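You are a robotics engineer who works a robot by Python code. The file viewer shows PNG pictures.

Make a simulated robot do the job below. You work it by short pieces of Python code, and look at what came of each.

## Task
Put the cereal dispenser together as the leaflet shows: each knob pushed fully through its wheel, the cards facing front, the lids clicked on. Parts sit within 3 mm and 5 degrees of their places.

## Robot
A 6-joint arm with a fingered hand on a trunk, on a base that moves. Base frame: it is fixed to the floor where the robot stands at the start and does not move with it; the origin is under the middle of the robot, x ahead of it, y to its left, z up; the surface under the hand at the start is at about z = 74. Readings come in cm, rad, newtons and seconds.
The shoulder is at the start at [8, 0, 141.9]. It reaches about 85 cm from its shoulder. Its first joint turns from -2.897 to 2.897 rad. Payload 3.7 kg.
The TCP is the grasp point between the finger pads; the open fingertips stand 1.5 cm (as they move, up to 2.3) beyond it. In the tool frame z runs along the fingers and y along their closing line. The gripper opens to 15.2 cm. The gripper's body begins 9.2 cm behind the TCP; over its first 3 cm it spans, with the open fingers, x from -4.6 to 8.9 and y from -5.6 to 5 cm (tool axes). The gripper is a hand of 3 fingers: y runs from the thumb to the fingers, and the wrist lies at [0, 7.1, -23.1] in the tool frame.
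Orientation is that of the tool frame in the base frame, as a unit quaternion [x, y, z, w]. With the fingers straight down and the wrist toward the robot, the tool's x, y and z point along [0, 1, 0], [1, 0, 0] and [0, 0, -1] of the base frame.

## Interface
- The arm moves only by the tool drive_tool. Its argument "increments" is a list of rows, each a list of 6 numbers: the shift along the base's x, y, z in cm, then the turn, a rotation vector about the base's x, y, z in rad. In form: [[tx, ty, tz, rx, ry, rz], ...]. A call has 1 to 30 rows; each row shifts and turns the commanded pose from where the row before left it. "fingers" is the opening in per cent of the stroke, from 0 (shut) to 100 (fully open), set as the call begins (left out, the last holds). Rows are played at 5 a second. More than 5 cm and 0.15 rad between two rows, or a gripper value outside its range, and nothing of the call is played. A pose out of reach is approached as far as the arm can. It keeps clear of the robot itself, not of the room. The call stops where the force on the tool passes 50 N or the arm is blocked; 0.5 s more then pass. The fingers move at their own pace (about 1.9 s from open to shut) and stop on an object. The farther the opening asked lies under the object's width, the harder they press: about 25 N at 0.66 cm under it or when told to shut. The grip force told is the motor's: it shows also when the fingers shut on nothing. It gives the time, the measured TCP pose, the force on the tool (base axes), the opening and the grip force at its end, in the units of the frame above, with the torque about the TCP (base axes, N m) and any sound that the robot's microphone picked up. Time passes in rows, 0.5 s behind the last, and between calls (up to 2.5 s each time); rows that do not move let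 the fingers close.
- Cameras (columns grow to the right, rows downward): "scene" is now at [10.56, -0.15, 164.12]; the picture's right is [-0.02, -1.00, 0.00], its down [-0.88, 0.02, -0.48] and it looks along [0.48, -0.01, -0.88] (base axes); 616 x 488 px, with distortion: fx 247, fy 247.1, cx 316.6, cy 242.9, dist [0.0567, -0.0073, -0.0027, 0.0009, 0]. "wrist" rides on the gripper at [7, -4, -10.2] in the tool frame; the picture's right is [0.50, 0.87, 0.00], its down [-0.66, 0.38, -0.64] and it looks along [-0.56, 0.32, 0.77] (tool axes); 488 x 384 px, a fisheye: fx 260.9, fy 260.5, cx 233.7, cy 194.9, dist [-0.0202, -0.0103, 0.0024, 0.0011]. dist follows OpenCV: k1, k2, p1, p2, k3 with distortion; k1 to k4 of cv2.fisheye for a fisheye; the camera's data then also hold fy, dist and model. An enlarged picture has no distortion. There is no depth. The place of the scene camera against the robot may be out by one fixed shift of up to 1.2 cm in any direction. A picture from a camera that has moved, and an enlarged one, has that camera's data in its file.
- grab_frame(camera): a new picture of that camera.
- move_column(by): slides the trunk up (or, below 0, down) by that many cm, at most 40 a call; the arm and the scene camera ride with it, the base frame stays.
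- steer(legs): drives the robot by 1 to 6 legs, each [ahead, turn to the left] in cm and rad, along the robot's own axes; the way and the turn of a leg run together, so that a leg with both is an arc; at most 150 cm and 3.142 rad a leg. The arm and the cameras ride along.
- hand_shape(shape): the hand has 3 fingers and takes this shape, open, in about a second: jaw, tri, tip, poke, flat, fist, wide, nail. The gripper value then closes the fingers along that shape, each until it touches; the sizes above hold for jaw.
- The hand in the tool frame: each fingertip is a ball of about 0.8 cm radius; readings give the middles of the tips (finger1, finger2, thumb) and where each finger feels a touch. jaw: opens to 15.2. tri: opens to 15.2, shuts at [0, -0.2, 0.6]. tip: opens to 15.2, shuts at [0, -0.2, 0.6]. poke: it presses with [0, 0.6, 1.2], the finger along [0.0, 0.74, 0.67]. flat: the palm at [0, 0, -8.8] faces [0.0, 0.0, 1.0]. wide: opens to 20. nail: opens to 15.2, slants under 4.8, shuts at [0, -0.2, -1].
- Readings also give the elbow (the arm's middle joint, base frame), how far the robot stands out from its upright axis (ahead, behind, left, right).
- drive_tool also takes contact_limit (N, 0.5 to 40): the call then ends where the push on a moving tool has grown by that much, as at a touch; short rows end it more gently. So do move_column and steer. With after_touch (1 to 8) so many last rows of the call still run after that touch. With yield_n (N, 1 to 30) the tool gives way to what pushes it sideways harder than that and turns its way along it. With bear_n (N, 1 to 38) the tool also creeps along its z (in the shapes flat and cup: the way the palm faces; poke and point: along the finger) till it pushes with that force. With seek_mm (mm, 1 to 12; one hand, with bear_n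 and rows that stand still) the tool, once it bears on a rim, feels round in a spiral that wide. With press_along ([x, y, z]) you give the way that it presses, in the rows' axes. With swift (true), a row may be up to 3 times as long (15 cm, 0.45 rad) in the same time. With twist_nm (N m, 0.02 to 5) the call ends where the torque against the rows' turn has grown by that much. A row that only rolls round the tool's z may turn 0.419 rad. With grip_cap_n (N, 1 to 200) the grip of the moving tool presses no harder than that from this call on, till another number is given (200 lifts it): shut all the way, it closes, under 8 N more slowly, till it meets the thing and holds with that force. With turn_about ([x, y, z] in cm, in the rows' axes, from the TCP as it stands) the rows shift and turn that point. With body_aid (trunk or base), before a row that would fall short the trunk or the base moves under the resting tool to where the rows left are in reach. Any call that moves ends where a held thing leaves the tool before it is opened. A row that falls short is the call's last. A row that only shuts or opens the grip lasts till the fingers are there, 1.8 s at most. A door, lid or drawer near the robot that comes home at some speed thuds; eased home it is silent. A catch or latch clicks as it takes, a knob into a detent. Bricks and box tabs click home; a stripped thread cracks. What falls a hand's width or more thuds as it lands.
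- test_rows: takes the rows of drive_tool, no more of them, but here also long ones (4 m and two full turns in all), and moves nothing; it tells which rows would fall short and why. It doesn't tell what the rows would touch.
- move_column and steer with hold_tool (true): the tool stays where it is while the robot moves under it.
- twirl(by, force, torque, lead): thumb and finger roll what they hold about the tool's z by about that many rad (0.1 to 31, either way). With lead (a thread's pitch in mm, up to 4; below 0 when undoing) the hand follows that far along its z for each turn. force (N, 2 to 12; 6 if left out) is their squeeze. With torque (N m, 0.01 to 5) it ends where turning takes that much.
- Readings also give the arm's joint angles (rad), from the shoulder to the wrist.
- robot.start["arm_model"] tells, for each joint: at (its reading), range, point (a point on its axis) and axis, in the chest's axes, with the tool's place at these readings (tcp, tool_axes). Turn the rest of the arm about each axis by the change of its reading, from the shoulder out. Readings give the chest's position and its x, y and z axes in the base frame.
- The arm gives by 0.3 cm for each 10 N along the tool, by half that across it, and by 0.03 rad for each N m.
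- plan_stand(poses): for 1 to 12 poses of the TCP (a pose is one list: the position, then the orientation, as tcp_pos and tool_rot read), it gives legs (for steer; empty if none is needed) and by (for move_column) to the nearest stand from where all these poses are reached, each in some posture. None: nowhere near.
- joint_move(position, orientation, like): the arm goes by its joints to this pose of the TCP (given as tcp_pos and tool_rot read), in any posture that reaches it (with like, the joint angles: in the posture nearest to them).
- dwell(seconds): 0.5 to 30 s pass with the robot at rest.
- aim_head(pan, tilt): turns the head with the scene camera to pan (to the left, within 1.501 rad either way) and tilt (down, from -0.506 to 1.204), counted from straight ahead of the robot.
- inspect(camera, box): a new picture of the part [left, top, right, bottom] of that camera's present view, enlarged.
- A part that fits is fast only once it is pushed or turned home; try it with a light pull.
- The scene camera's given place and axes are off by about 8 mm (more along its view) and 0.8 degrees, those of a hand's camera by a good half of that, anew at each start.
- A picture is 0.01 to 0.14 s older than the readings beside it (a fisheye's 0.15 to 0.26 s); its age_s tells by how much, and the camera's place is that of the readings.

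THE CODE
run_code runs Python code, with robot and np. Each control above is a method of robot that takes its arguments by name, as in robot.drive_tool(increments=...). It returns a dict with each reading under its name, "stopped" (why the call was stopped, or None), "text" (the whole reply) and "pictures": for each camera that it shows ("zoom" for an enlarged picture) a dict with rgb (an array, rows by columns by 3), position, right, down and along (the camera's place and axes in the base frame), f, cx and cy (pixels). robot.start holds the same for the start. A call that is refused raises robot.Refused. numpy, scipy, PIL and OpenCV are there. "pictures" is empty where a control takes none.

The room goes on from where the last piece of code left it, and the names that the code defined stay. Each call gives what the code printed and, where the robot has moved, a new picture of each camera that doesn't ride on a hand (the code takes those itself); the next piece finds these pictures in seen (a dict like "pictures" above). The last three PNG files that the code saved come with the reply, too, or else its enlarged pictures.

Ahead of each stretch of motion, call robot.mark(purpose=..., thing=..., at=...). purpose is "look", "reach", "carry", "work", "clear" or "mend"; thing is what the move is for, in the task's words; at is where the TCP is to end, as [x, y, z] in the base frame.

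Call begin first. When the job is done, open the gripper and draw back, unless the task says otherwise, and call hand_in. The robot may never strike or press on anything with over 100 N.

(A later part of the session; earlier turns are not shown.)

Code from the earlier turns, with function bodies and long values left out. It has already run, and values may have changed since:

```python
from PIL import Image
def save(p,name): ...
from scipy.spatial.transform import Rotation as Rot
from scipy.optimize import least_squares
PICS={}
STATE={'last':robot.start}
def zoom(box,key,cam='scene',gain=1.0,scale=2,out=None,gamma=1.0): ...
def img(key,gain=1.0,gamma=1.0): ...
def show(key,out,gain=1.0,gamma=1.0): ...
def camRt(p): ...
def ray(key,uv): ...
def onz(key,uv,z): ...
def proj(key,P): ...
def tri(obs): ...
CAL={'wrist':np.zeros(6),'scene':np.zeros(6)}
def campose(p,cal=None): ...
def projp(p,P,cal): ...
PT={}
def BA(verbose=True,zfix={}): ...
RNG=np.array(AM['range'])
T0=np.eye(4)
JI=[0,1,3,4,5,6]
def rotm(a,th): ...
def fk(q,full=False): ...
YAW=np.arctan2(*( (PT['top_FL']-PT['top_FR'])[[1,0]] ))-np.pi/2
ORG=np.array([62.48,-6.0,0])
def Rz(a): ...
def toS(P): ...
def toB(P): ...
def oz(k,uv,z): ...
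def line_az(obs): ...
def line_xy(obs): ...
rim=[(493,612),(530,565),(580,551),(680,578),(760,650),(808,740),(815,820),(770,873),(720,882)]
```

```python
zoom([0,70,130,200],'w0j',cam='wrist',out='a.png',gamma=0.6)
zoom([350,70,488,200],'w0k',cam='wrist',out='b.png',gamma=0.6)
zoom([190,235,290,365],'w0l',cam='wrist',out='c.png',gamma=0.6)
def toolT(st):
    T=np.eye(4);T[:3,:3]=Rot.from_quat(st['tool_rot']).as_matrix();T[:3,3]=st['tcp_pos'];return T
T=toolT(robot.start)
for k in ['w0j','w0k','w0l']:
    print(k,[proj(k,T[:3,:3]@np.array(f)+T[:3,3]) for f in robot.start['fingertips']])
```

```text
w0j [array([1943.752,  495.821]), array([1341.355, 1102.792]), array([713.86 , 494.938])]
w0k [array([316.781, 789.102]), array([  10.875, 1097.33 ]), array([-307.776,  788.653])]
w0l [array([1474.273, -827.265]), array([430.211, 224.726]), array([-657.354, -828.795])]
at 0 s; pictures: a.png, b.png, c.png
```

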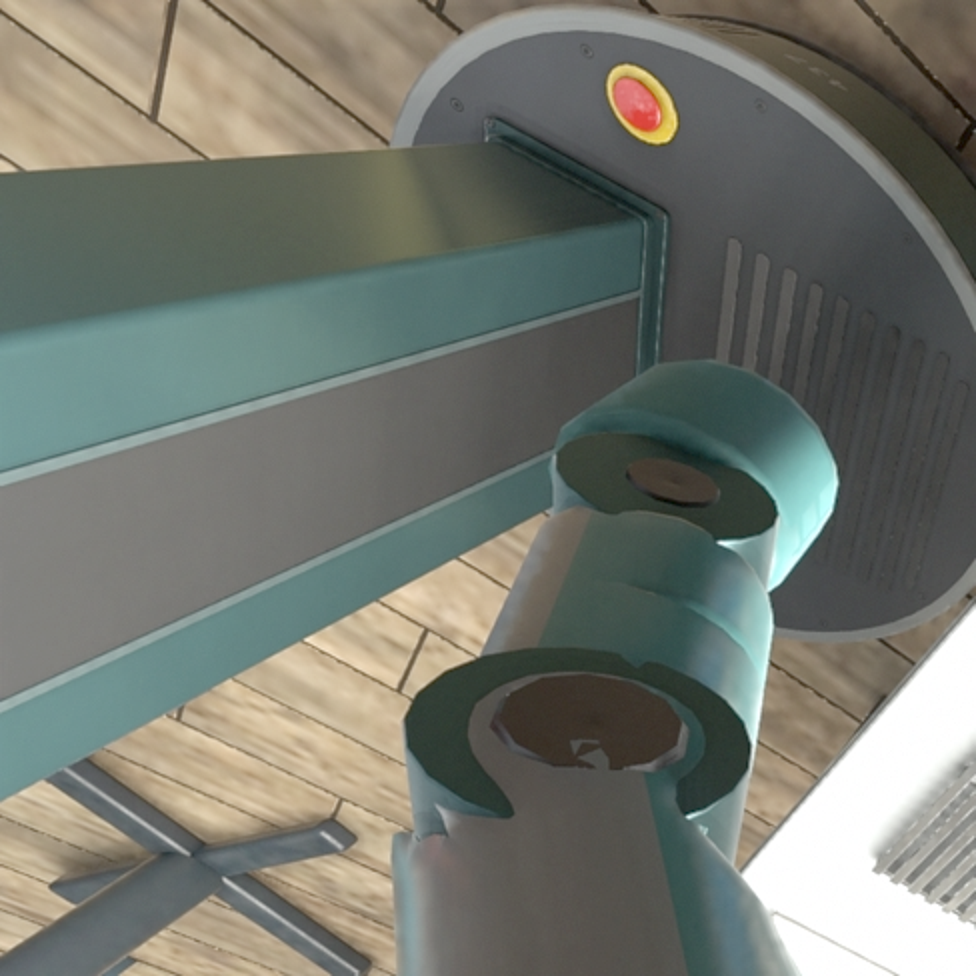

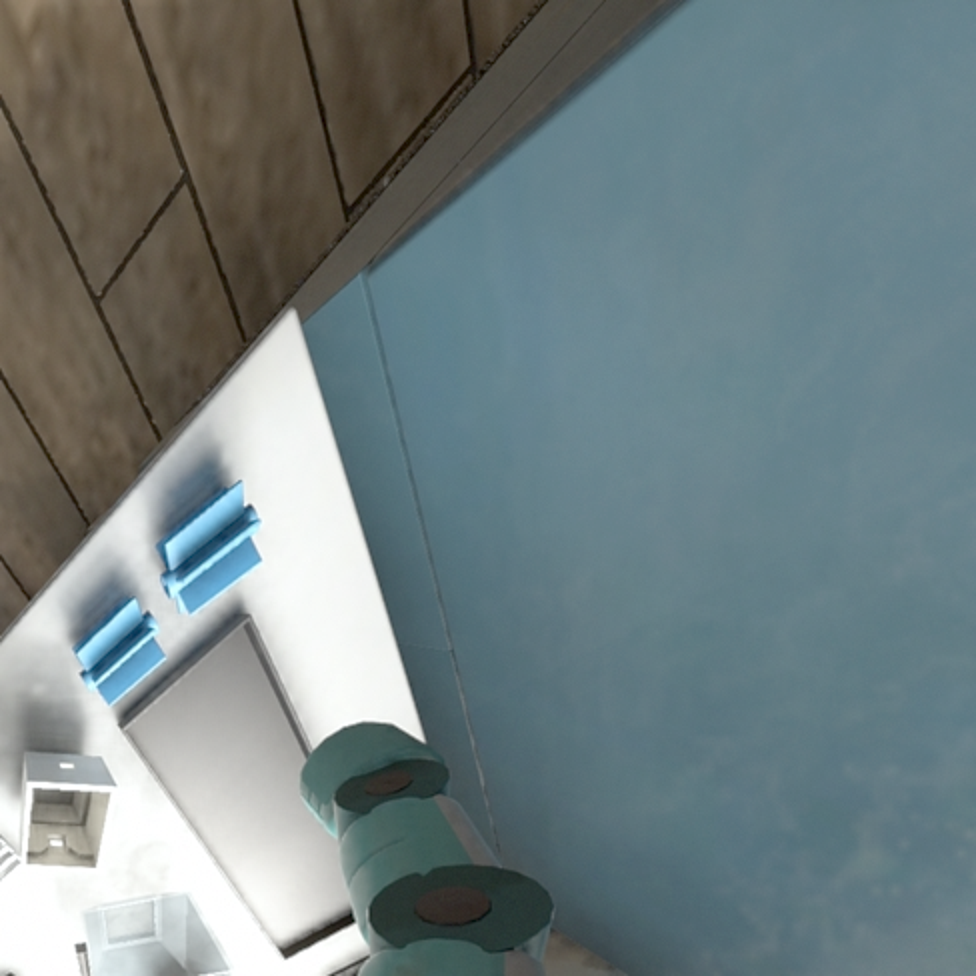

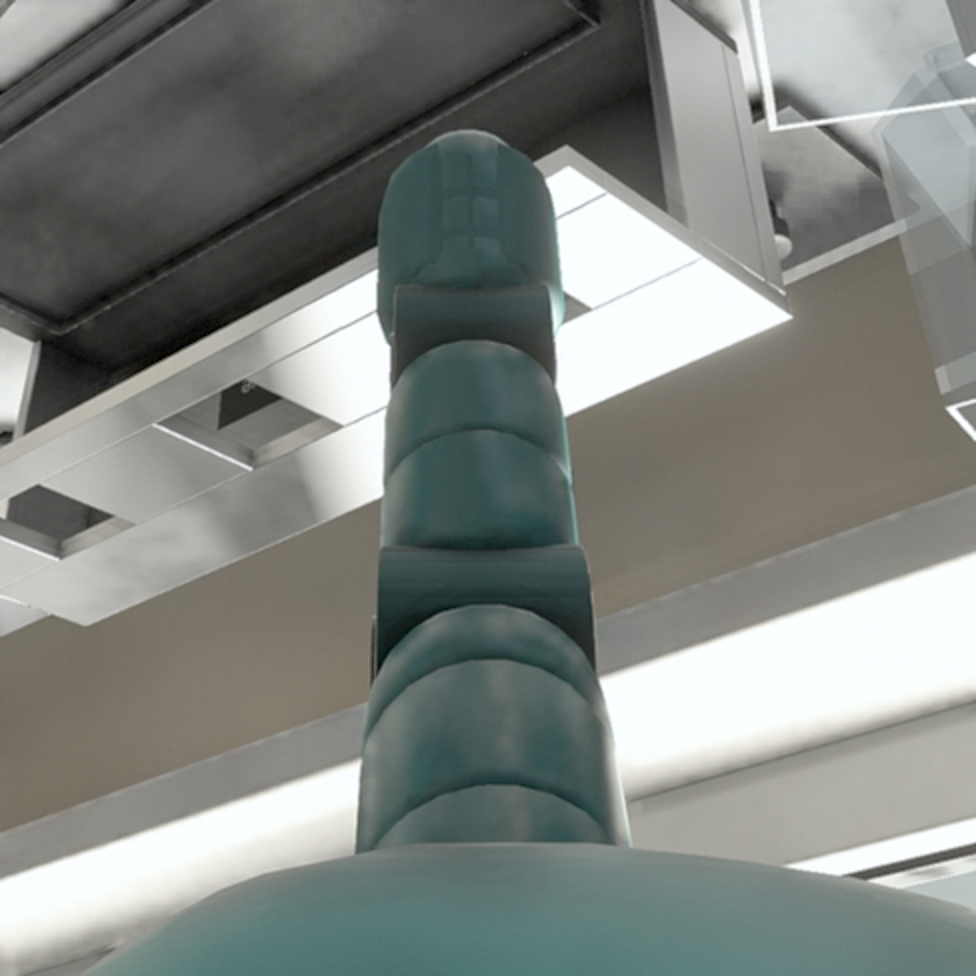

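```python
def ray_tool(k,uv):
    T=toolT(PICS[k]['state']); t,d=ray(k,uv); return T[:3,:3].T@(t-T[:3,3]),T[:3,:3].T@d
def on_plane(t,d,n,c): return t+d*(c-n@t)/(n@d)
sv=CAL['wrist'].copy()
for cal in [sv,np.zeros(6)]:
    CAL['wrist']=cal
    for uv in [(673,481),(592,720)]:
        print('thumb',on_plane(*ray_tool('w0j',uv),np.array([1,0,0.]),0.8))
    er=np.array([np.sin(np.pi/3),0.5,0]); et=np.array([0.5,-np.sin(np.pi/3),0])
    for uv in [(388,782),(453,906)]:
        P=on_plane(*ray_tool('w0k',uv),et,0.8); print('f1',P@er,P[2])
CAL['wrist']=sv
def ik(Tt,q0,iters=60):
    q=np.array(q0,float)
    for _ in range(iters):
        T,pts,axs=fk(q,True)
        e=np.r_[Tt[:3,3]-T[:3,3],30*Rot.from_matrix(Tt[:3,:3]@T[:3,:3].T).as_rotvec()]
        if np.linalg.norm(e)<0.01: break
        J=np.r_[np.cross(axs,T[:3,3]-pts).T,30*axs.T]
        dq=J.T@np.linalg.solve(J@J.T+0.3*np.eye(6),e)
        dq*=min(1,0.4/np.abs(dq).max())
        q[JI]+=dq
    return q,np.linalg.norm(e)
def ik_all(Tt):
    # analytic: spherical wrist
    Tz,pz,az=fk(np.zeros(7),True)
    wc_t=Tz[:3,:3].T@(pz[4]-Tz[:3,3]); W=Tt[:3,:3]@wc_t+Tt[:3,3]
    d=W-pz[1]; rho=np.hypot(d[0],d[1]); D=np.linalg.norm(d)
    u=pz[2]-pz[1]; v=pz[4]-pz[2]; L1=np.hypot(u[0],u[2]); L2=np.hypot(v[0],v[2])
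    a1=np.arctan2(u[0],-u[2]); a2=np.arctan2(v[0],-v[2])
    c=(D*D-L1*L1-L2*L2)/(2*L1*L2)
    if abs(c)>1: return []
    out=[]
    for sg in [1,-1]:
        e=sg*np.arccos(c); q4=e-(a2-a1)
        q2=np.arctan2(rho,-d[2])-np.arctan2(L2*np.sin(e),L1+L2*np.cos(e))-a1
        q1=-np.arctan2(d[1],d[0])
        if q4<RNG[3,0]: continue
        R3=rotm(az[0],q1)@rotm(az[1],q2+q4)
        Rw=R3.T@Tt[:3,:3]@Tz[:3,:3].T
        a,b,cc=Rot.from_matrix(Rw).as_euler('ZYZ')
        for (A,B,C) in [(a,b,cc),(a+np.pi,-b,cc+np.pi)]:
            w=lambda x:(x+np.pi)%(2*np.pi)-np.pi
            out.append(np.array([q1,q2,0,q4,w(-A),-B,w(-C)]))
    return out
def margin(q): return min(np.min(q[JI]-RNG[JI,0]),np.min(RNG[JI,1]-q[JI]))
for q in ik_all(T0): print(q,margin(q),np.abs(fk(q)-T0).max())
```

```text
thumb [ 0.8   -8.219 -0.761]
thumb [ 0.8   -6.967 -4.251]
f1 8.710420818317298 -1.467866278180587
f1 7.592570123319611 -4.827268417999331
thumb [ 0.8   -8.363 -0.986]
thumb [ 0.8   -7.074 -4.487]
f1 8.776035027772854 -1.514119603762289
f1 7.655929915757725 -4.950274716531705
[-0.774  1.224  0.     0.3    0.519 -2.009  0.88 ] -0.0016715214968403558 0.011074766162955996
[-0.774  1.224  0.     0.3   -2.623  2.009 -2.262] -1.0488715214968405 0.020546843799024828
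[-0.774  1.281  0.     0.171  0.504 -1.945  0.841] 0.06227555506042881 0.010978975128402624
[-0.774  1.281  0.     0.171 -2.638  1.945 -2.301] -0.9849244449395713 0.020674715099893604
at 0 s; pictures: none, as the robot has not moved
```

```python
import time
def Rtool(yaw,tilt=0,lean=180):
    # S frame: tool y at angle yaw (deg), z down; then the hand's top leans by tilt toward direction lean
    y=np.radians(yaw); R=np.array([[-np.sin(y),np.cos(y),0],[np.cos(y),np.sin(y),0],[0,0,-1.]]).T
    l=np.radians(lean); return rotm(np.array([-np.sin(l),np.cos(l),0]),np.radians(tilt))@R
def mk(p,R):
    T=np.eye(4);T[:3,:3]=R;T[:3,3]=p;return T
TSB=mk(ORG,Rz(YAW))   # S -> base
def chestT(a,b,h,z): return mk([a,b,z],Rz(np.radians(h)))
_Tz,_pz,_az=fk(np.zeros(7),True); WC=_Tz[:3,:3].T@(_pz[4]-_Tz[:3,3])
_u=_pz[2]-_pz[1]; _v=_pz[4]-_pz[2]; L1=np.hypot(_u[0],_u[2]); L2=np.hypot(_v[0],_v[2]); A1=np.arctan2(_u[0],-_u[2]); A2=np.arctan2(_v[0],-_v[2])
def ik1(Tt):
    W=Tt[:3,:3]@WC+Tt[:3,3]; d=W-_pz[1]; rho=np.hypot(d[0],d[1]); D=np.linalg.norm(d)
    c=(D*D-L1*L1-L2*L2)/(2*L1*L2)
    if abs(c)>1: return None,D,None,W
    e=np.arccos(c); q4=e-(A2-A1); q2=np.arctan2(rho,-d[2])-np.arctan2(L2*np.sin(e),L1+L2*np.cos(e))-A1; q1=-np.arctan2(d[1],d[0])
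    c1,s1=np.cos(-q1),np.sin(-q1); c2,s2=np.cos(-(q2+q4)),np.sin(-(q2+q4))
    R3=np.array([[c1,-s1,0],[s1,c1,0],[0,0,1]])@np.array([[c2,0,s2],[0,1,0],[-s2,0,c2]])
    Rw=R3.T@Tt[:3,:3]@_Tz[:3,:3].T
    B=np.arccos(np.clip(Rw[2,2],-1,1)); A=np.arctan2(Rw[1,2],Rw[0,2]); C=np.arctan2(Rw[2,1],-Rw[2,0])
    E=_pz[1]+L1*np.array([np.sin(q2+A1)*c1,np.sin(q2+A1)*s1,-np.cos(q2+A1)])
    return np.array([q1,q2,0,q4,-A,-B,-C]),D,E,W
def score(TS,C):
    q,D,E,W=ik1(np.linalg.inv(C)@TS)
    if q is None: return -(D-60)/10,None
    m=min(margin(q),(L1+L2-D)/10, abs(q[5])-0.1)
    # column clearance of elbow and wrist
    for P in (E,W):
        dx=max(P[0]+8,-19.5-P[0],0); dy=max(abs(P[1])-11.2,0); m=min(m,(np.hypot(dx,dy)-7)/20)
    return m,q
q,D,E,W=ik1(T0); print(q,E,W,L1+L2)
def zr(TS,a,b,h=0,th=0.08):
    ok=[z for z in range(112,148,2) if score(TS,chestT(a,b,h,z))[0]>th]
    return (ok[0],ok[-1]) if ok else None
POSES={
'tray pick':mk([-8,56.5,76],Rtool(-90,10,90)),'tray place':mk([-9.5,0,77],Rtool(0,10,180)),'tray over':mk([-18,0,84],Rtool(0,10,180)),
'tray pick2':mk([-8,56.5,76],Rtool(90,10,90)),'tray place2':mk([-9.5,0,77],Rtool(180,10,180)),
'gr pick+':mk([-26,20.5,76],Rtool(90,35)),'gr place+':mk([-4.5,5.6,78],Rtool(90,35)),
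'gr pick-':mk([-26,20.5,76],Rtool(-90,35)),'gr place-':mk([-4.5,5.6,78],Rtool(-90,35)),
}
for a,b in [(-55,10),(-50,15),(-45,15),(-40,15),(-35,15),(-45,25),(-35,25),(-31,10)]:
    print((a,b),{k:zr(T,a,b) for k,T in POSES.items()})
```

```text
[-0.774  1.224  0.     0.3    0.519 -2.009  0.88 ] [31.805 23.241 -8.282] [ 50.392  41.402 -12.992] 60.710924871704066
(-55, 10) {'tray pick': (112, 112), 'tray place': (140, 142), 'tray over': None, 'tray pick2': None, 'tray place2': (114, 146), 'gr pick+': (136, 146), 'gr place+': (112, 146), 'gr pick-': None, 'gr place-': (114, 146)}
(-50, 15) {'tray pick': (112, 130), 'tray place': (140, 146), 'tray over': None, 'tray pick2': None, 'tray place2': (112, 146), 'gr pick+': (138, 146), 'gr place+': (112, 146), 'gr pick-': None, 'gr place-': (120, 146)}
(-45, 15) {'tray pick': (112, 134), 'tray place': (142, 146), 'tray over': None, 'tray pick2': None, 'tray place2': (114, 146), 'gr pick+': (144, 146), 'gr place+': (116, 146), 'gr pick-': (140, 146), 'gr place-': (124, 146)}
(-40, 15) {'tray pick': (112, 138), 'tray place': (142, 146), 'tray over': None, 'tray pick2': None, 'tray place2': (118, 146), 'gr pick+': (146, 146), 'gr place+': (146, 146), 'gr pick-': None, 'gr place-': (128, 146)}
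(-35, 15) {'tray pick': (112, 140), 'tray place': (142, 146), 'tray over': (144, 146), 'tray pick2': None, 'tray place2': (122, 146), 'gr pick+': None, 'gr place+': None, 'gr pick-': None, 'gr place-': (134, 146)}
(-45, 25) {'tray pick': (114, 142), 'tray place': (138, 146), 'tray over': (146, 146), 'tray pick2': None, 'tray place2': (112, 146), 'gr pick+': (142, 146), 'gr place+': (112, 146), 'gr pick-': (144, 146), 'gr place-': (132, 146)}
(-35, 25) {'tray pick': (116, 146), 'tray place': (138, 146), 'tray over': (142, 146), 'tray pick2': None, 'tray place2': (116, 146), 'gr pick+': None, 'gr place+': (120, 146), 'gr pick-': None, 'gr place-': (140, 146)}
(-31, 10) {'tray pick': (112, 138), 'tray place': (142, 146), 'tray over': None, 'tray pick2': None, 'tray place2': (124, 146), 'gr pick+': None, 'gr place+': None, 'gr pick-': None, 'gr place-': (136, 146)}
at 0 s; pictures: none, as the robot has not moved
```

```python
zoom([125,175,170,220],'w0m',cam='wrist',out='a.png',gamma=0.8)
zoom([160,135,205,180],'w0n',cam='wrist',out='b.png',gamma=0.8)
zoom([275,272,325,312],'s0j',out='c.png',gamma=1.0)
```

```text
at 0 s; pictures: a.png, b.png, c.png
```

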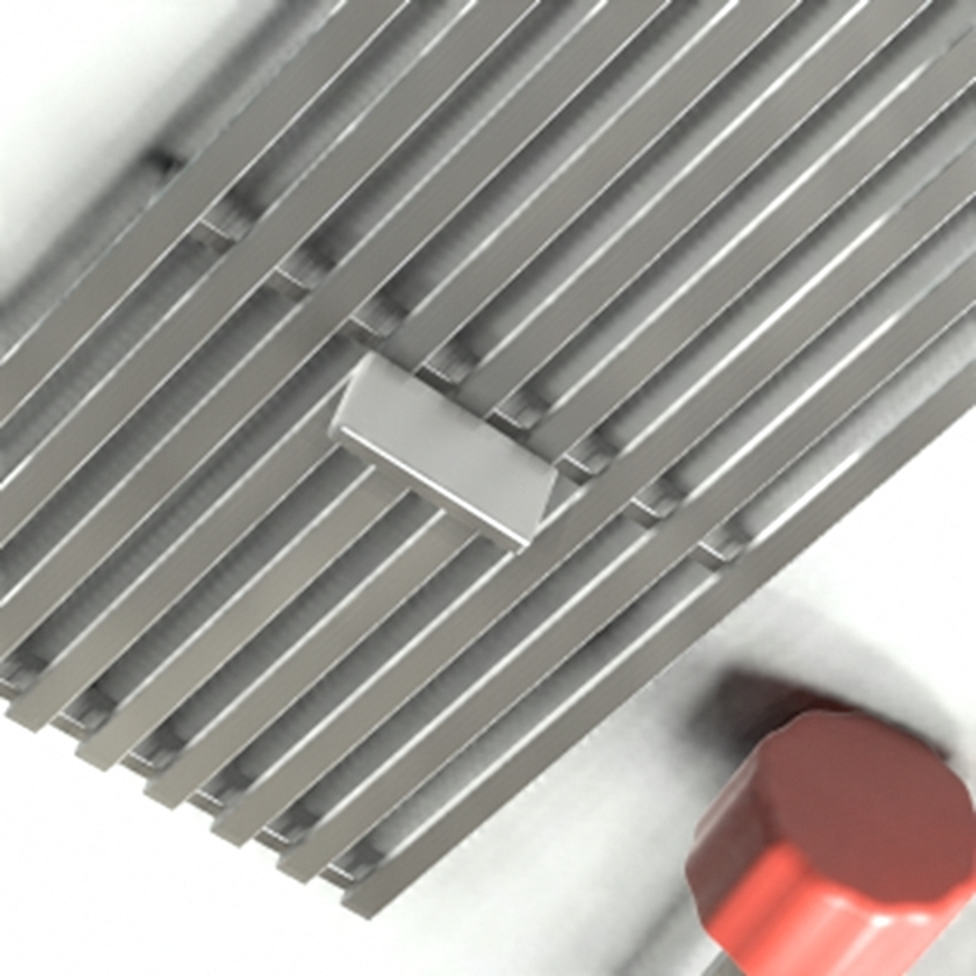

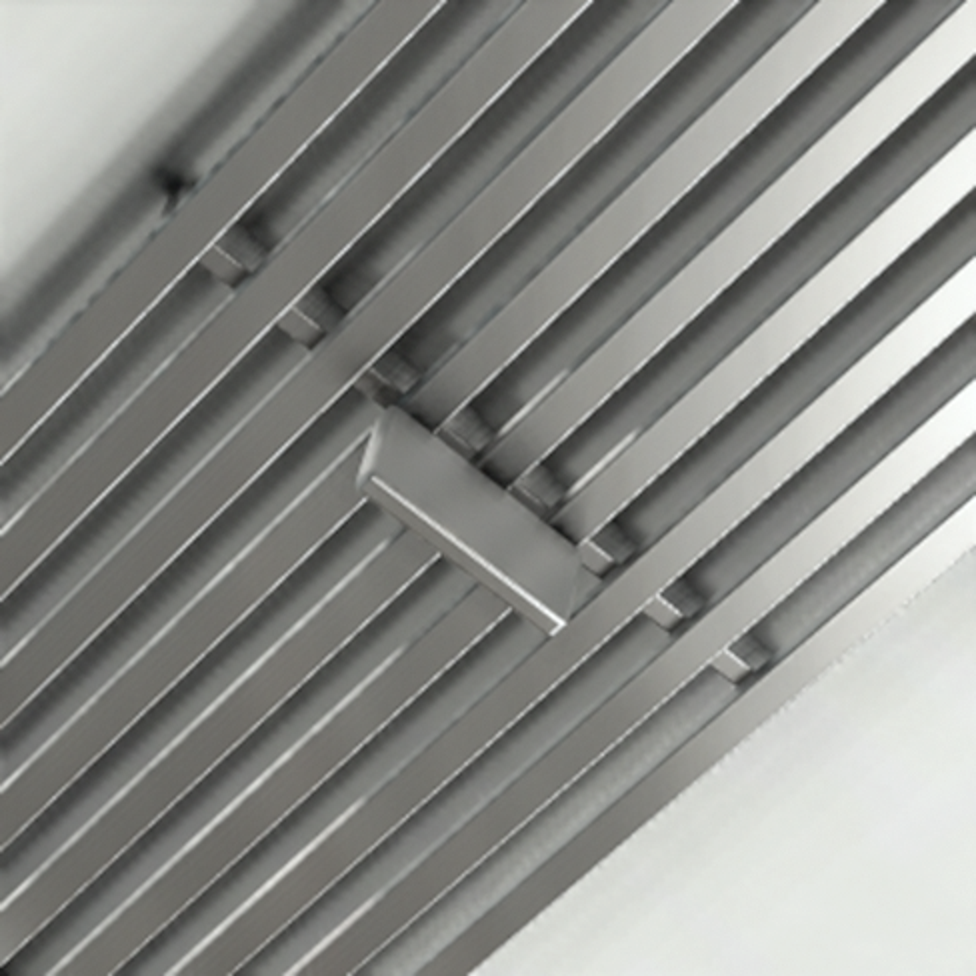

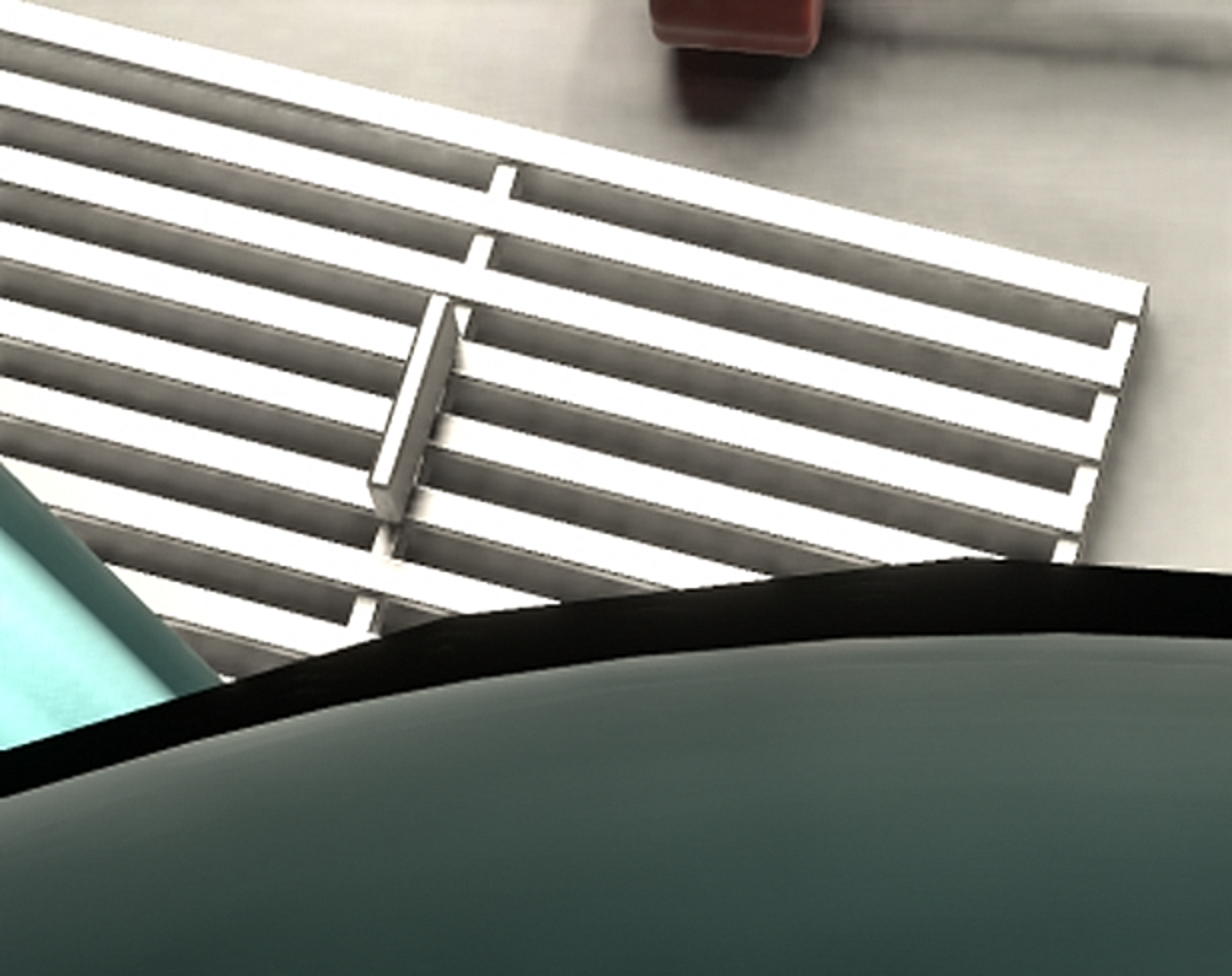

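```python
def triS(o):
    P,e=tri(o); return toS(P),e
print('tab top far-left',triS([('s0j',(431,294)),('w0m',(527,545))]))
print('tab top near-left',triS([('s0j',(371,482)),('w0m',(341,428))]))
print('tab bot near-left',triS([('s0j',(383,520)),('w0m',(371,349))]))
print('grille corner',triS([('s0j',(1148,286)),('w0m',(368,919))]))
def height(k,top,bot,ztop=None,zbot=None):
    # vertical edge seen in one picture; returns z of the other end
    if zbot is not None: P=onz(k,bot,zbot); t,d=ray(k,top)
    else: P=onz(k,top,ztop); t,d=ray(k,bot)
    s=((P-t)[:2]@d[:2])/(d[:2]@d[:2]); return toS(P),(t+s*d)[2]
print('tray',height('w0a',(309,832),(297,812),zbot=74),height('w0c',(662,170),(641,145),zbot=74),height('s0a',(281,525),(289,562),zbot=74.2))
print('tray corner',triS([('w0f',(449,953)),('s0a',(552,581))]))
print('ho1',height('w0c',(195,427),(181,280),ztop=83.66),height('s0a',(808,645),(846,770),ztop=83.66))
print('base',height('w0d',(590,137),(590,124),zbot=74), 'topplate',height('w0l',(567,167),(567,146),ztop=86.555))
# wheel 2
for uv in [(700,27),(452,235),(760,158),(508,353),(763,287),(531,463),(648,50),(420,238),(497,458)]:
    t,d=ray('w0a',uv); print(uv,toS(t),d@Rz(YAW))
```

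```text
tab top far-left (array([-24.237,   8.737,  76.508]), [0.01, 0.01])
tab top near-left (array([-27.302,   8.683,  76.499]), [0.0, 0.0])
tab bot near-left (array([-27.357,   8.656,  74.764]), [0.01, 0.01])
grille corner (array([-20.58 ,  -1.729,  74.733]), [0.02, 0.02])
tray (array([-25.16 ,  45.644,  74.   ]), np.float64(75.90419136360475)) (array([-25.096,  45.572,  74.   ]), np.float64(75.77199089613458)) (array([ 8.18 , 55.998, 74.2  ]), np.float64(76.11641873484764))
tray corner (array([ 9.61 , 45.532, 74.873]), [0.08, 0.08])
ho1 (array([-29.374,  38.8  ,  83.66 ]), np.float64(76.4414868393832)) (array([ 3.346, 30.71 , 83.66 ]), np.float64(76.49593114201042))
base (array([-11.078,  19.964,  74.   ]), np.float64(74.91620222548806)) topplate (array([-4.469, 19.828, 86.555]), np.float64(85.75065543832986))
(700, 27) [-37.979  45.145 115.799] [ 0.146  0.323 -0.935]
(452, 235) [-37.979  45.145 115.799] [ 0.135  0.214 -0.967]
(760, 158) [-37.979  45.145 115.799] [ 0.203  0.322 -0.925]
(508, 353) [-37.979  45.145 115.799] [ 0.192  0.21  -0.959]
(763, 287) [-37.979  45.145 115.799] [ 0.246  0.303 -0.921]
(531, 463) [-37.979  45.145 115.799] [ 0.238  0.195 -0.951]
(648, 50) [-37.979  45.145 115.799] [ 0.138  0.305 -0.942]
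(420, 238) [-37.979  45.145 115.799] [ 0.126  0.203 -0.971]
(497, 458) [-37.979  45.145 115.799] [ 0.225  0.184 -0.957]
at 0 s; pictures: none, as the robot has not moved
```

```python
def zset(Ts,a,b,h=0,th=0.08):
    return [z for z in range(114,148,2) if all(score(T,chestT(a,b,h,z))[0]>th for T in Ts)]
def up(T,d): T=T.copy();T[2,3]+=d;return T
def opts(p,base,step,tilt=0,lean=180,dz=8):
    return {int(round((base+k*step+180)%360-180)):[mk(p,Rtool(base+k*step,tilt,lean)),up(mk(p,Rtool(base+k*step,tilt,lean)),dz)] for k in range(int(360/step))}
OPS={
'tray pick':{k:v for k,v in opts([-8,56.5,76],-30,60).items() if k in(-30,30)},
'tray place':{k:v for k,v in opts([-9.3,0,76.8],60,60,10,dz=4).items() if k in(60,120)},
'gr pick':opts([-29.5,14.1,77.3],0,120,5),'gr place':opts([-8,0,78],0,120,8,dz=4),
'ho1':opts([-24.7,38.5,82.5],133.7,60),'ho2':opts([6.4,34.2,82.5],185,60),'ho3':opts([-2.4,-27.4,82.5],208.8,60),
'L':opts([0,12.5,92.5],0,60,dz=6),'M':opts([0,0,92.5],0,60,dz=6),'R':opts([0,-12.5,92.5],0,60,dz=6),
'w1':opts([-29.7,48.5,79],0,60),'w2':opts([-30.2,55.8,79],0,60),'w3':opts([13,-20.5,79],30,60,dz=12),
}
def rep(OPS,a,b,h):
    print('==',a,b,h)
    for n,o in OPS.items():
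        s=''
        for k,Ts in sorted(o.items()):
            z=zset(Ts,a,b,h)
            if z: s+=f' {k}:{z[0]}-{z[-1]}'
        print(' ',n,s)
rep(OPS,-45,10,0); rep(OPS,-40,14,10); rep(OPS,-36,12,0)
```

```text
== -45 10 0
  tray pick  -30:120-120
  tray place  60:134-146 120:122-146
  gr pick 
  gr place  -120:130-146 120:120-146
  ho1  -166:132-146 -46:136-146
  ho2  -175:116-146 -115:118-146 -55:134-136 125:130-138
  ho3  -151:126-138 89:116-142 149:122-146
  L  -120:138-146 120:140-146
  M  -180:138-146 -120:144-146 120:136-146
  R  -180:130-146 -120:146-146 60:146-146 120:130-146
  w1  -180:134-146 -120:120-146 -60:124-146 0:142-144
  w2  -180:130-140 -120:116-146 -60:118-144 0:136-138
  w3  -150:114-124 90:114-124
== -40 14 10
  tray pick  -30:128-134
  tray place  60:130-146 120:124-146
  gr pick 
  gr place  -120:136-146 120:124-146
  ho1  -166:136-146 -46:136-146
  ho2  -175:122-146 -115:124-146 -55:142-144 125:136-146
  ho3  -151:128-134 29:132-132 89:114-142 149:114-144
  L  -120:144-146 120:140-146
  M  -180:134-146 120:136-146
  R  -180:132-146 60:144-146 120:130-146
  w1  -180:138-146 -120:124-146 -60:124-146 0:142-146
  w2  -180:136-144 -120:120-146 -60:122-146 0:138-144
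  w3  -150:114-124 90:114-128
== -36 12 0
  tray pick  -30:126-134
  tray place  60:130-146
  gr pick 
  gr place  -120:138-146
  ho1  -166:138-146 -106:144-146 -46:132-146
  ho2  -175:124-146 -115:124-146 -55:140-146 125:140-146
  ho3  -151:134-142 29:138-140 89:120-146 149:120-146
  L  -120:142-146 120:144-146
  M  -180:136-146 120:138-146
  R  -180:136-146 60:146-146 120:134-146
  w1  -180:140-146 -120:124-146 -60:122-146 0:138-146
  w2  -180:136-140 -120:118-146 -60:118-146 0:134-142
  w3  -150:122-134 90:118-136
at 0 s; pictures: none, as the robot has not moved
```

```python
def ms(Ts,C): return min(score(T,C)[0] for T in Ts)
res=[]
for a in range(-64,-34,3):
  for b in range(6,44,3):
    for h in (-20,0,20):
      for z in (138,142,146):
        C=chestT(a,b,h,z)
        m1=max(min(ms(OPS['tray pick'][p],C),ms(OPS['tray place'][p+90],C)) for p in(-30,30))
        if m1<0.03: continue
        m2=min(ms(OPS['gr pick'][120],C),ms(OPS['gr place'][120],C))
        res.append((min(m1,m2),m1,m2,a,b,h,z))
res.sort(reverse=True)
for r in res[:15]: print(np.round(r,2))
```

```text
[  0.19   0.19   0.2  -40.    24.   -20.   138.  ]
[  0.17   0.17   0.2  -43.    24.     0.   138.  ]
[  0.17   0.17   0.2  -40.    21.    20.   138.  ]
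[  0.16   0.16   0.17 -40.    24.     0.   138.  ]
[  0.16   0.16   0.18 -40.    27.   -20.   138.  ]
[  0.15   0.15   0.2  -43.    21.    20.   138.  ]
[  0.14   0.17   0.14 -43.    27.   -20.   138.  ]
[  0.13   0.14   0.13 -43.    27.    20.   142.  ]
[  0.13   0.22   0.13 -37.    24.   -20.   138.  ]
[  0.12   0.16   0.12 -43.    33.   -20.   142.  ]
[  0.12   0.18   0.12 -40.    24.    20.   142.  ]
[  0.11   0.11   0.12 -46.    33.     0.   142.  ]
[  0.11   0.11   0.2  -43.    24.    20.   138.  ]
[  0.11   0.11   0.11 -37.    39.     0.   146.  ]
[  0.11   0.17   0.11 -43.    30.     0.   142.  ]
at 0 s; pictures: none, as the robot has not moved
```

```python
from scipy.spatial.transform import Slerp
TBS=np.linalg.inv(TSB)
def cur(st=None): return TBS@toolT(st or STATE['last'])
def chest(st=None):
    st=st or STATE['last']; R=np.array(st['chest axes'],float).T; U,_,Vt=np.linalg.svd(R)
    return TBS@mk(st['chest position'],U@Vt)
def describe(T):
    R=T[:3,:3]; z=R[:,2]; tilt=np.degrees(np.arccos(np.clip(-z[2],-1,1))); lean=np.degrees(np.arctan2(-z[1],-z[0]))
    l=np.radians(lean); R0=rotm(np.array([-np.sin(l),np.cos(l),0]),-np.radians(tilt))@R
    return f"p={np.round(T[:3,3],2)} psi={np.degrees(np.arctan2(R0[1,1],R0[0,1])):.1f} tilt={tilt:.1f} lean={lean:.0f}"
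def upd(r,quiet=False):
    STATE['last']=r
    if not quiet:
        C=chest(); extra=[l for l in r['text'].split('\n') if not l.split(':')[0] in ('t','tcp_pos','tool_rot','wrist_force','moment','width','grasp_force','shape','fingertips','joint angles','elbow','trunk travel left (down, up)','robot x, y, heading','stands out','chest position','chest axes','head pan, tilt')]
        print(f"t={r['t']} {describe(cur())} F={np.round(np.array(r['wrist_force'])@Rz(YAW),1)} M={np.round(np.array(r['moment'])@Rz(YAW),2)} w={r['width']} g={r['grasp_force']} stop={r['stopped']}")
        print('   q',r['joint angles'],'base',np.round(C[:3,3],1),round(np.degrees(np.arctan2(C[1,0],C[0,0])),1),'tips',r['fingertips'],extra)
    return r
def box(c,half,yaw=0,R=None): return (np.array(c,float),np.array(half,float),Rz(np.radians(yaw)) if R is None else R)
def bx(a0,a1,b0,b1,z0,z1): return box([(a0+a1)/2,(b0+b1)/2,(z0+z1)/2],[(a1-a0)/2,(b1-b0)/2,(z1-z0)/2])
ENV={'table':bx(-36.1,25.4,-57.2,64.3,71,74),'base':bx(-11.1,8,-20,20,74,74.85),'top':bx(-4.6,8,-20,20,85.75,86.55),'back':bx(3,8,-20,20,74,86),
'fridge':bx(-34,35,77,140,0,200),'sill':bx(28,45,-120,58,84,88),'wall':bx(34,45,-120,140,0,200),
'leaflet':box([-25.6,-32,87],[0.5,21.5,15.3],R=rotm(np.array([0,1,0.]),np.radians(30.3))),'leaffoot':bx(-33.2,-14.2,-53.3,-10.6,74,74.6),
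'ho1':box([-24.7,38.5,78.8],[3.35,3.15,4.85],133.7),'ho2':box([6.4,34.2,78.8],[3.35,3.15,4.85],185),'ho3':box([-2.4,-27.4,78.8],[3.35,3.15,4.85],208.8),
'h1':box([-7.65,35.1,82],[5.25,5.25,7.95],-120),'h2':box([17.5,27.6,82],[5.25,5.25,7.95],80.7),'h3':box([-3.7,-40.3,82],[5.25,5.25,7.95],-103.7),
'w1':box([-29.7,48.5,76.35],[2.2,3,2.35]),'w2':box([-30.2,55.8,76.35],[2.2,3,2.35]),'w3':box([13,-20.5,76.35],[3,2.2,2.35]),
'k1':box([-16.5,3,76.1],[4.6,2.1,2.1],-78),'k2':box([17,2.5,76.1],[4.6,2.1,2.1],-40),'k3':box([18,-44.3,76.1],[4.6,2.1,2.1],4),
'cards':bx(17.5,21.7,38.5,62,74,78.6),'l1':box([17.3,13.9,76],[5.5,5.5,2]),'l2':box([16,-9.5,76],[5.5,5.5,2]),'l3':box([14,-31.6,76],[5.5,5.5,2],37),
'tray':bx(-25.1,9,45.6,56.5,74,75.85),'grille':bx(-31.2,-20.6,-1.8,31.6,74,74.75)}
FD=np.array([[np.sin(np.pi/3),0.5,0],[-np.sin(np.pi/3),0.5,0],[0,-1,0]])
def tipz(r): return 1.5-0.9*((r-4.6)/3.8)**2
def finger_pts(r):
    z=tipz(r); D=np.array([r,z-1.8]); Mc=np.array([3.5,-9.0]); d=np.linalg.norm(D-Mc); l1,l2=5.75,3.65
    x=min((d*d+l1*l1-l2*l2)/(2*d),l1); hh=np.sqrt(max(l1*l1-x*x,0)); e=(D-Mc)/d; P=Mc+x*e+hh*np.array([e[1],-e[0]])
    return [(r,z,0.85),(r,z-0.9,0.9),(*D,0.95),(*((D+P)/2),0.95),(*P,1.05),(*((2*P+Mc)/3),1.1),(*((P+2*Mc)/3),1.15),(*Mc,1.2)]
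def spheres(T,C,r):
    S=[];N=[]
    for i,d in enumerate(FD):
        for (rr,z,rad) in finger_pts(r): S.append([*(d*rr+[0,0,z]),rad]);N.append('fing%d'%i)
    for k in range(8):
        for z in (-10.2,-12,-14): S.append([3.8*np.cos(k*np.pi/4),3.8*np.sin(k*np.pi/4),z,1.2]);N.append('body')
    S.append([7.3,-4.2,-11,2.6]);N.append('cam'); S.append([0,2,-17,4.8]);N.append('body');S.append([0,4.5,-20,5]);N.append('wrist');S.append([0,7.1,-23.1,6]);N.append('wrist')
    S=np.array(S); S[:,:3]=S[:,:3]@T[:3,:3].T+T[:3,3]
    if C is not None:
        q,D,E,W=ik1(np.linalg.inv(C)@T)
        if q is not None:
            ex=[[*(E+(W-E)*f),5.5] for f in np.linspace(0,1,7)]+[[*(_pz[1]+(E-_pz[1])*f),6.5] for f in np.linspace(0,1,7)]
            ex=np.array(ex); ex[:,:3]=ex[:,:3]@C[:3,:3].T+C[:3,3]; S=np.r_[S,ex]; N+=['forearm']*7+['upper']*7
    return S,N
def sdf(P,B):
    c,h,R=B; q=np.abs((P-c)@R)-h
    return np.linalg.norm(np.maximum(q,0),axis=1)+np.minimum(q.max(1),0)
def boxpts(half,c=(0,0,0),step=1.5):
    g=[np.linspace(-h,h,max(2,int(2*h/step)+2)) for h in half]
    P=np.array(np.meshgrid(*g)).reshape(3,-1).T
    return P[(np.abs(P)>np.array(half)-1e-6).any(1)]+c
HELD={'pts':None}
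def check(Ts,r=None,C=None,skip=(),thr=3.0,held=True,verbose=True):
    C0=chest() if C is None else C
    if r is None: r=STATE['last']['width']/2+0.8
    out={};qs=[];mm=[]
    for i,T in enumerate(Ts):
        Ci=C0[i] if isinstance(C0,list) else C0
        m,q=score(T,Ci); mm.append(m); qs.append(q)
        S,N=spheres(T,Ci,r[i] if np.ndim(r) else r)
        if held and HELD['pts'] is not None:
            P=HELD['pts']@T[:3,:3].T+T[:3,3]; S=np.r_[S,np.c_[P,np.zeros(len(P))]]; N=N+['held']*len(P)
        N=np.array(N)
        for n,B in ENV.items():
            if n in skip: continue
            d=sdf(S[:,:3],B)-S[:,3]
            for grp,msk in (('r',N!='held'),('h',N=='held')):
                if not msk.any(): continue
                j=np.argmin(np.where(msk,d,1e9)); key=(n,grp)
                if d[j]<out.get(key,(thr,))[0]: out[key]=(round(float(d[j]),2),str(N[j]),i)
    ok=[q for q in qs if q is not None]
    jump=np.abs(np.diff(ok,axis=0)).max() if len(ok)>1 else 0
    i=int(np.argmin(mm))
    if verbose: print(f'n={len(Ts)} min margin {mm[i]:.2f} at {i} q={qs[i]} maxjump {jump:.2f} end q={qs[-1]} clear:',{k[0]+('*' if k[1]=='h' else ''):v for k,v in out.items()})
    return min(mm),jump,out
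def path(wps,T0=None,v=4.6,w=0.14,rad=4.0,ease=True,n=None):
    # smooth path through waypoints (corners rounded); returns poses, one per row
    Ts=[cur() if T0 is None else T0]+list(wps)
    P=np.array([T[:3,3] for T in Ts]); Rs=[Rot.from_matrix(T[:3,:3]) for T in Ts]
    dp=np.diff(P,axis=0); dr=np.array([(Rs[i+1]*Rs[i].inv()).as_rotvec() for i in range(len(dp))])
    L=np.maximum(np.maximum(np.linalg.norm(dp,axis=1),np.linalg.norm(dr,axis=1)*v/w),1e-6)
    s=np.r_[0,np.cumsum(L)]; sl=Slerp(s,Rot.concatenate(Rs))
    def at(u):
        for i in range(1,len(s)-1):
            b=min(rad,L[i-1]/2,L[i]/2)
            if abs(u-s[i])<b:
                f=(u-s[i]+b)/(2*b); A=P[i]-dp[i-1]*b/L[i-1]; B=P[i]+dp[i]*b/L[i]
                ra=-dr[i-1]*b/L[i-1]; rb=dr[i]*b/L[i]
                return mk((1-f)**2*A+2*f*(1-f)*P[i]+f*f*B,(Rot.from_rotvec((1-f)**2*ra+f*f*rb)*Rs[i]).as_matrix())
        u=min(max(u,0),s[-1]); return mk([np.interp(u,s,P[:,k]) for k in range(3)],sl(u).as_matrix())
    N=n or max(1,int(np.ceil(s[-1]/v+(1.5 if ease and s[-1]>1.2*v else 0))))
    wt=np.ones(N)
    if ease and N>=4: wt[0]=0.6;wt[-1]=0.3;wt[-2]=0.7
    us=np.cumsum(wt)/wt.sum()*s[-1]
    return [at(u) for u in us]
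def torows(Ts,T0=None):
    T=cur() if T0 is None else T0; rows=[]
    for T2 in Ts:
        rows.append([*map(float,Rz(YAW)@(T2[:3,3]-T[:3,3])),*map(float,Rz(YAW)@Rot.from_matrix(T2[:3,:3]@T[:3,:3].T).as_rotvec())]); T=T2
    return rows
def pct(r): return float(np.clip((r-0.8)/7.6*100,0,100))
def go(Ts,r=None,T0=None,hold=0,**kw):
    rows=torows(Ts,T0)+[[0.]*6]*hold
    if r is not None: kw['fingers']=pct(r)
    while rows:
        res=upd(robot.drive_tool(increments=rows[:30],**kw)); rows=rows[30:]
        if res['stopped']: break
    return res
def mark(purpose,thing,T): robot.mark(purpose=purpose,thing=thing,at=[float(x) for x in toB(T[:3,3] if np.ndim(T)==2 else T)])
def base_path(legs,C=None):
    C=chest() if C is None else C; out=[]
    for d,th in legs:
        for k in range(10):
            C=C@mk([0,0,0],Rz(th/20))@mk([d/10,0,0],np.eye(3))@mk([0,0,0],Rz(th/20)); out.append(C)
    return out
print(describe(cur()),chest())
for (a,b,h) in [(-41,12,40),(-42,14,35),(-41,16,35)]:
    rep({k:OPS[k] for k in ['tray pick','tray place']},a,b,h)
    s=18; rep({k:OPS[k] for k in OPS if k[:2]!='tr'},round(a-s*np.cos(np.radians(h))),round(b-s*np.sin(np.radians(h))),h)
```

```text
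p=[-32.28  39.72 105.79] psi=16.9 tilt=0.1 lean=-118 [[  0.957  -0.292  -0.    -61.638]
 [  0.292   0.957   0.    -12.483]
 [  0.     -0.      1.    141.82 ]
 [  0.      0.      0.      1.   ]]
== -41 12 40
  tray pick  -30:130-132
  tray place  60:130-146 120:120-146
== -55 0 40
  gr pick  120:138-146
  gr place  -120:120-146 120:116-146
  ho1  -166:126-146 -106:124-146 -46:136-146 134:144-146
  ho2  -175:114-126 -115:114-124
  ho3  -151:114-130 89:114-132
  L  -120:128-146 120:134-146
  M  -120:132-146 120:130-146
  R  -180:122-146 -120:134-146 60:142-142 120:122-146
  w1  -180:124-140 -60:120-142
  w2  -180:116-130 -120:136-138 -60:114-134
  w3 
== -42 14 35
  tray pick  -30:132-134
  tray place  60:128-146 120:120-146
== -57 4 35
  gr pick  120:134-146
  gr place  -120:120-146 120:114-146
  ho1  -166:126-146 -106:124-146 -46:138-146 134:142-146
  ho2  -175:114-126 -115:114-122
  ho3  -151:114-122 89:114-126
  L  -120:128-146 120:130-146
  M  -120:132-146 120:126-146
  R  -180:116-146 -120:132-140 60:136-136 120:118-146
  w1  -180:124-144 -60:122-144
  w2  -180:120-136 -60:114-138
  w3 
== -41 16 35
  tray pick  -30:134-136
  tray place  60:128-146 120:118-146
== -56 6 35
  gr pick 
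  gr place  -120:122-146 120:114-146
  ho1  -166:126-146 -106:126-146 -46:140-146 134:144-146
  ho2  -175:114-130 -115:114-126
  ho3  -151:114-118 89:114-124
  L  -120:130-146 120:132-146
  M  -180:142-146 -120:134-146 120:126-146
  R  -180:116-146 -120:132-140 60:136-136 120:118-146
  w1  -180:126-146 -60:124-146
  w2  -180:122-138 -60:118-140
  w3
at 0 s; pictures: none, as the robot has not moved
```

```python
def solve_legs(goal,C=None,form='ta'):
    C=chest() if C is None else C
    def f(x):
        legs=mklegs(x); E=base_path(legs,C)[-1]
        return [E[0,3]-goal[0],E[1,3]-goal[1],30*(np.arctan2(E[1,0],E[0,0])-np.radians(goal[2]))]
    mklegs={'ta':lambda x:[[0,x[0]],[x[1],x[2]]],'aa':lambda x:[[x[1]/2,x[0]],[x[1]/2,x[2]]],'at':lambda x:[[x[1],x[0]],[0,x[2]]]}[form]
    d=(np.array(goal[:2])-C[:2,3])@C[:2,0]
    s=least_squares(f,[0.01,d if abs(d)>1 else 5,0.01]); return [[float(a),float(b)] for a,b in mklegs(s.x)]
G=(-41.5,16,35)
for form in ['ta','aa']: print(solve_legs(G,form=form))
Cg=chestT(*G,141.82)
for p,ps,tl in [([-8,56.3,97],-30,0),([-8,56.3,97],-35,8),([-9,52,97],-35,8),([-9,55,96],-40,5)]:
    Th=mk(p,Rtool(ps,tl,230)); print(score(Th,Cg))
Th=mk([-8,55,97],Rtool(-36,6,230))
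Tstart=chest()@np.linalg.inv(Cg)@Th; print(describe(Tstart))
P=path([Tstart]); check(P)
legs=solve_legs(G,form='aa'); Cs=base_path(legs); check([C@np.linalg.inv(Cg)@Th for C in Cs],C=Cs,thr=12)
legs=solve_legs(G,form='ta'); Cs=base_path(legs); check([C@np.linalg.inv(Cg)@Th for C in Cs],C=Cs,thr=12)
print([round(score(T,chest())[0],2) for T in P])
print(robot.test_rows(increments=torows(P))['text'])
```

```text
[[0.0, 1.004011071570311], [35.5755783585229, -0.6889876051991601]]
[[18.259942776014217, 1.159431419788642], [18.259942776014217, -0.8444079534174881]]
(np.float64(-0.008193032097074227), array([-0.161,  0.534,  0.   ,  1.392,  0.755, -2.015,  1.602]))
(np.float64(0.08899547322445489), array([-0.15 ,  0.42 ,  0.   ,  1.584,  0.752, -1.918,  1.62 ]))
(np.float64(0.00488509523362568), array([-0.088,  0.32 ,  0.   ,  1.747,  0.781, -2.002,  1.624]))
(np.float64(0.11138105561791245), array([-0.145,  0.383,  0.   ,  1.608,  0.75 , -1.896,  1.708]))
p=[-17.7   14.21  97.  ] psi=-54.0 tilt=6.0 lean=-148
n=11 min margin -0.19 at 2 q=[-0.62   0.816  0.     1.101  0.711 -2.2    1.295] maxjump 0.25 end q=[-0.13   0.415  0.     1.595  0.761 -1.951  1.647] clear: {}
n=20 min margin 0.06 at 0 q=[-0.13   0.415  0.     1.595  0.761 -1.951  1.647] maxjump 0.00 end q=[-0.13   0.415  0.     1.595  0.761 -1.951  1.647] clear: {'top': (11.75, 'fing0', 0), 'h1': (6.44, 'fing1', 19), 'fridge': (8.54, 'cam', 15)}
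n=20 min margin 0.06 at 8 q=[-0.13   0.415  0.     1.595  0.761 -1.951  1.647] maxjump 0.00 end q=[-0.13   0.415  0.     1.595  0.761 -1.951  1.647] clear: {'h1': (6.44, 'fing1', 19), 'ho1': (11.49, 'fing1', 16), 'fridge': (11.88, 'cam', 18)}
[np.float64(-0.14), np.float64(-0.19), np.float64(-0.19), np.float64(-0.18), np.float64(-0.16), np.float64(-0.13), np.float64(-0.09), np.float64(-0.04), np.float64(0.0), np.float64(0.04), np.float64(0.06)]
would fall short: row 1, 2, 3, 4, 5, 6, 7, 8, 9, 10, 11 (row 1: joint 5 at its end (1 is at the shoulder); short by 1.7 cm and 0.07 rad; another posture of the arm reaches the last pose; with body_aid the robot looks for a place from which the rows are in reach)
fingertips at the last pose, as now bent (base frame): [[58.1, 11.1, 97.2], [44.4, 6.4, 95.7], [47.2, 20.7, 96.4]]
at 0 s; pictures: scene
```

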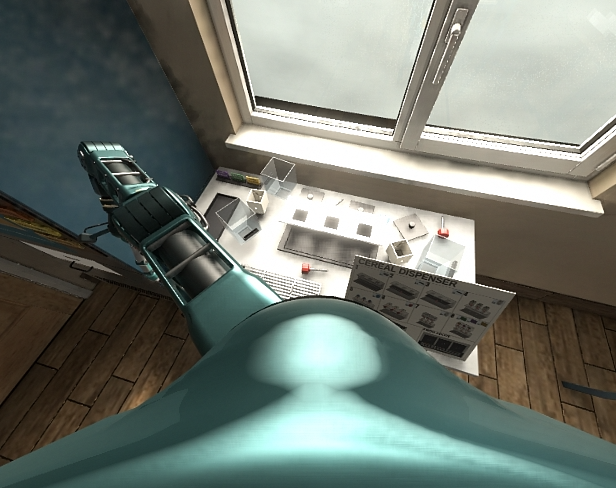

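```python
def jpath(wps,T0=None,C=None,v=4.4,w=0.135,rad=0.35,ease=True,lin=()):
    # joint-space interpolation through waypoints; segments listed in lin are straight lines
    C=chest() if C is None else C; Ci=np.linalg.inv(C)
    Ts=[cur() if T0 is None else T0]+list(wps); dense=[Ts[0]]; marks=[0]
    for i in range(len(Ts)-1):
        A,B=Ts[i],Ts[i+1]; qa=ik1(Ci@A)[0]; qb=ik1(Ci@B)[0]
        if i in lin or qa is None or qb is None:
            rv=Rot.from_matrix(B[:3,:3]@A[:3,:3].T).as_rotvec()
            dense+=[mk(A[:3,3]+f*(B[:3,3]-A[:3,3]),Rot.from_rotvec(f*rv).as_matrix()@A[:3,:3]) for f in np.linspace(0,1,41)[1:]]
        else:
            ea=A[:3,3]-(C@fk(qa))[:3,3]; eb=B[:3,3]-(C@fk(qb))[:3,3]
            for f in np.linspace(0,1,41)[1:]:
                T=C@fk(qa+f*(qb-qa)); T[:3,3]+=ea+f*(eb-ea); dense.append(T)
            dense[-1]=B
    P=np.array([T[:3,3] for T in dense]); R=Rot.from_matrix([T[:3,:3] for T in dense])
    L=np.maximum(np.maximum(np.linalg.norm(np.diff(P,axis=0),axis=1),(R[1:]*R[:-1].inv()).magnitude()*v/w),1e-6)
    s=np.r_[0,np.cumsum(L)]; sl=Slerp(s,R)
    N=max(1,int(np.ceil(s[-1]/v+(1.5 if ease and s[-1]>1.2*v else 0))))
    wt=np.ones(N)
    if ease and N>=4: wt[0]=0.6;wt[-1]=0.3;wt[-2]=0.7
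    us=np.minimum(np.cumsum(wt)/wt.sum()*s[-1],s[-1]); out=[]
    for u in us:
        b=min(3.5,u,s[-1]-u); uu=np.clip(u+np.linspace(-b,b,9),0,s[-1])
        out.append(mk([np.interp(uu,s,P[:,k]).mean() for k in range(3)],sl(uu).mean().as_matrix()))
    return out
Th=mk([-8,55,97],Rtool(-40,10,230))
Tstart=chest()@np.linalg.inv(Cg)@Th; print(describe(Tstart))
P=jpath([Tstart]); check(P,thr=10)
print([round(float(score(T,chest())[0]),2) for T in P])
print(robot.test_rows(increments=torows(P))['text'])
```

```text
p=[-17.7   14.21  97.  ] psi=-58.0 tilt=10.0 lean=-148
n=12 min margin -0.03 at 0 q=[-0.738  1.146  0.     0.446  0.542 -2.034  0.946] maxjump 0.13 end q=[-0.122  0.355  0.     1.684  0.758 -1.878  1.667] clear: {'h1': (7.8, 'fing0', 6)}
[-0.03, -0.01, 0.0, 0.02, 0.03, 0.05, 0.07, 0.08, 0.1, 0.11, 0.12, 0.13]
every row is in reach
fingertips at the last pose, as now bent (base frame): [[58.0, 10.6, 97.7], [44.1, 6.9, 95.2], [47.8, 20.9, 96.5]]
at 0 s; pictures: scene
```

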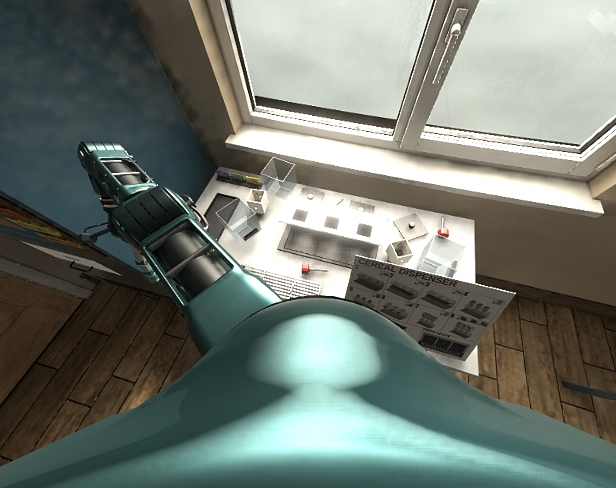

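```python
mark('reach','tray',mk([-8,56.3,76],np.eye(3)))
r=go(P,r=3.0)
def wrist(out='a.png',key=None,gamma=1.0):
    p=robot.grab_frame(camera='wrist')['pictures']['wrist']
    im=np.clip(((p['rgb'].astype(float)/255)**gamma)*255,0,255).astype(np.uint8)
    Image.fromarray(im).resize((976,768),Image.BICUBIC).save(out); return p
p=wrist('a.png')
print(p['position'],toolT(r)[:3,:3]@np.array([7,-4,-10.2])+toolT(r)[:3,3])
```

```text
t=2.8 p=[-17.51  14.14  97.27] psi=-58.2 tilt=9.9 lean=-146 F=[ 0.2  0.8 -0.6] M=[0.   0.02 0.01] w=4.4 g=0.0 stop=None
   q [-0.117, 0.356, 0.0, 1.682, 0.766, -1.88, 1.667] base [-61.6 -12.5 141.8] 17.0 tips [[2.45, 1.51, 0.58], [-2.61, 1.49, 0.57], [0.05, -3.04, 0.56]] ["joints allow a turn about the tool's z of: [1.396, -0.175]"]
[ 53.71  17.79 108.55] [ 53.813  17.735 108.551]
at 3 s; pictures: scene, a.png
```

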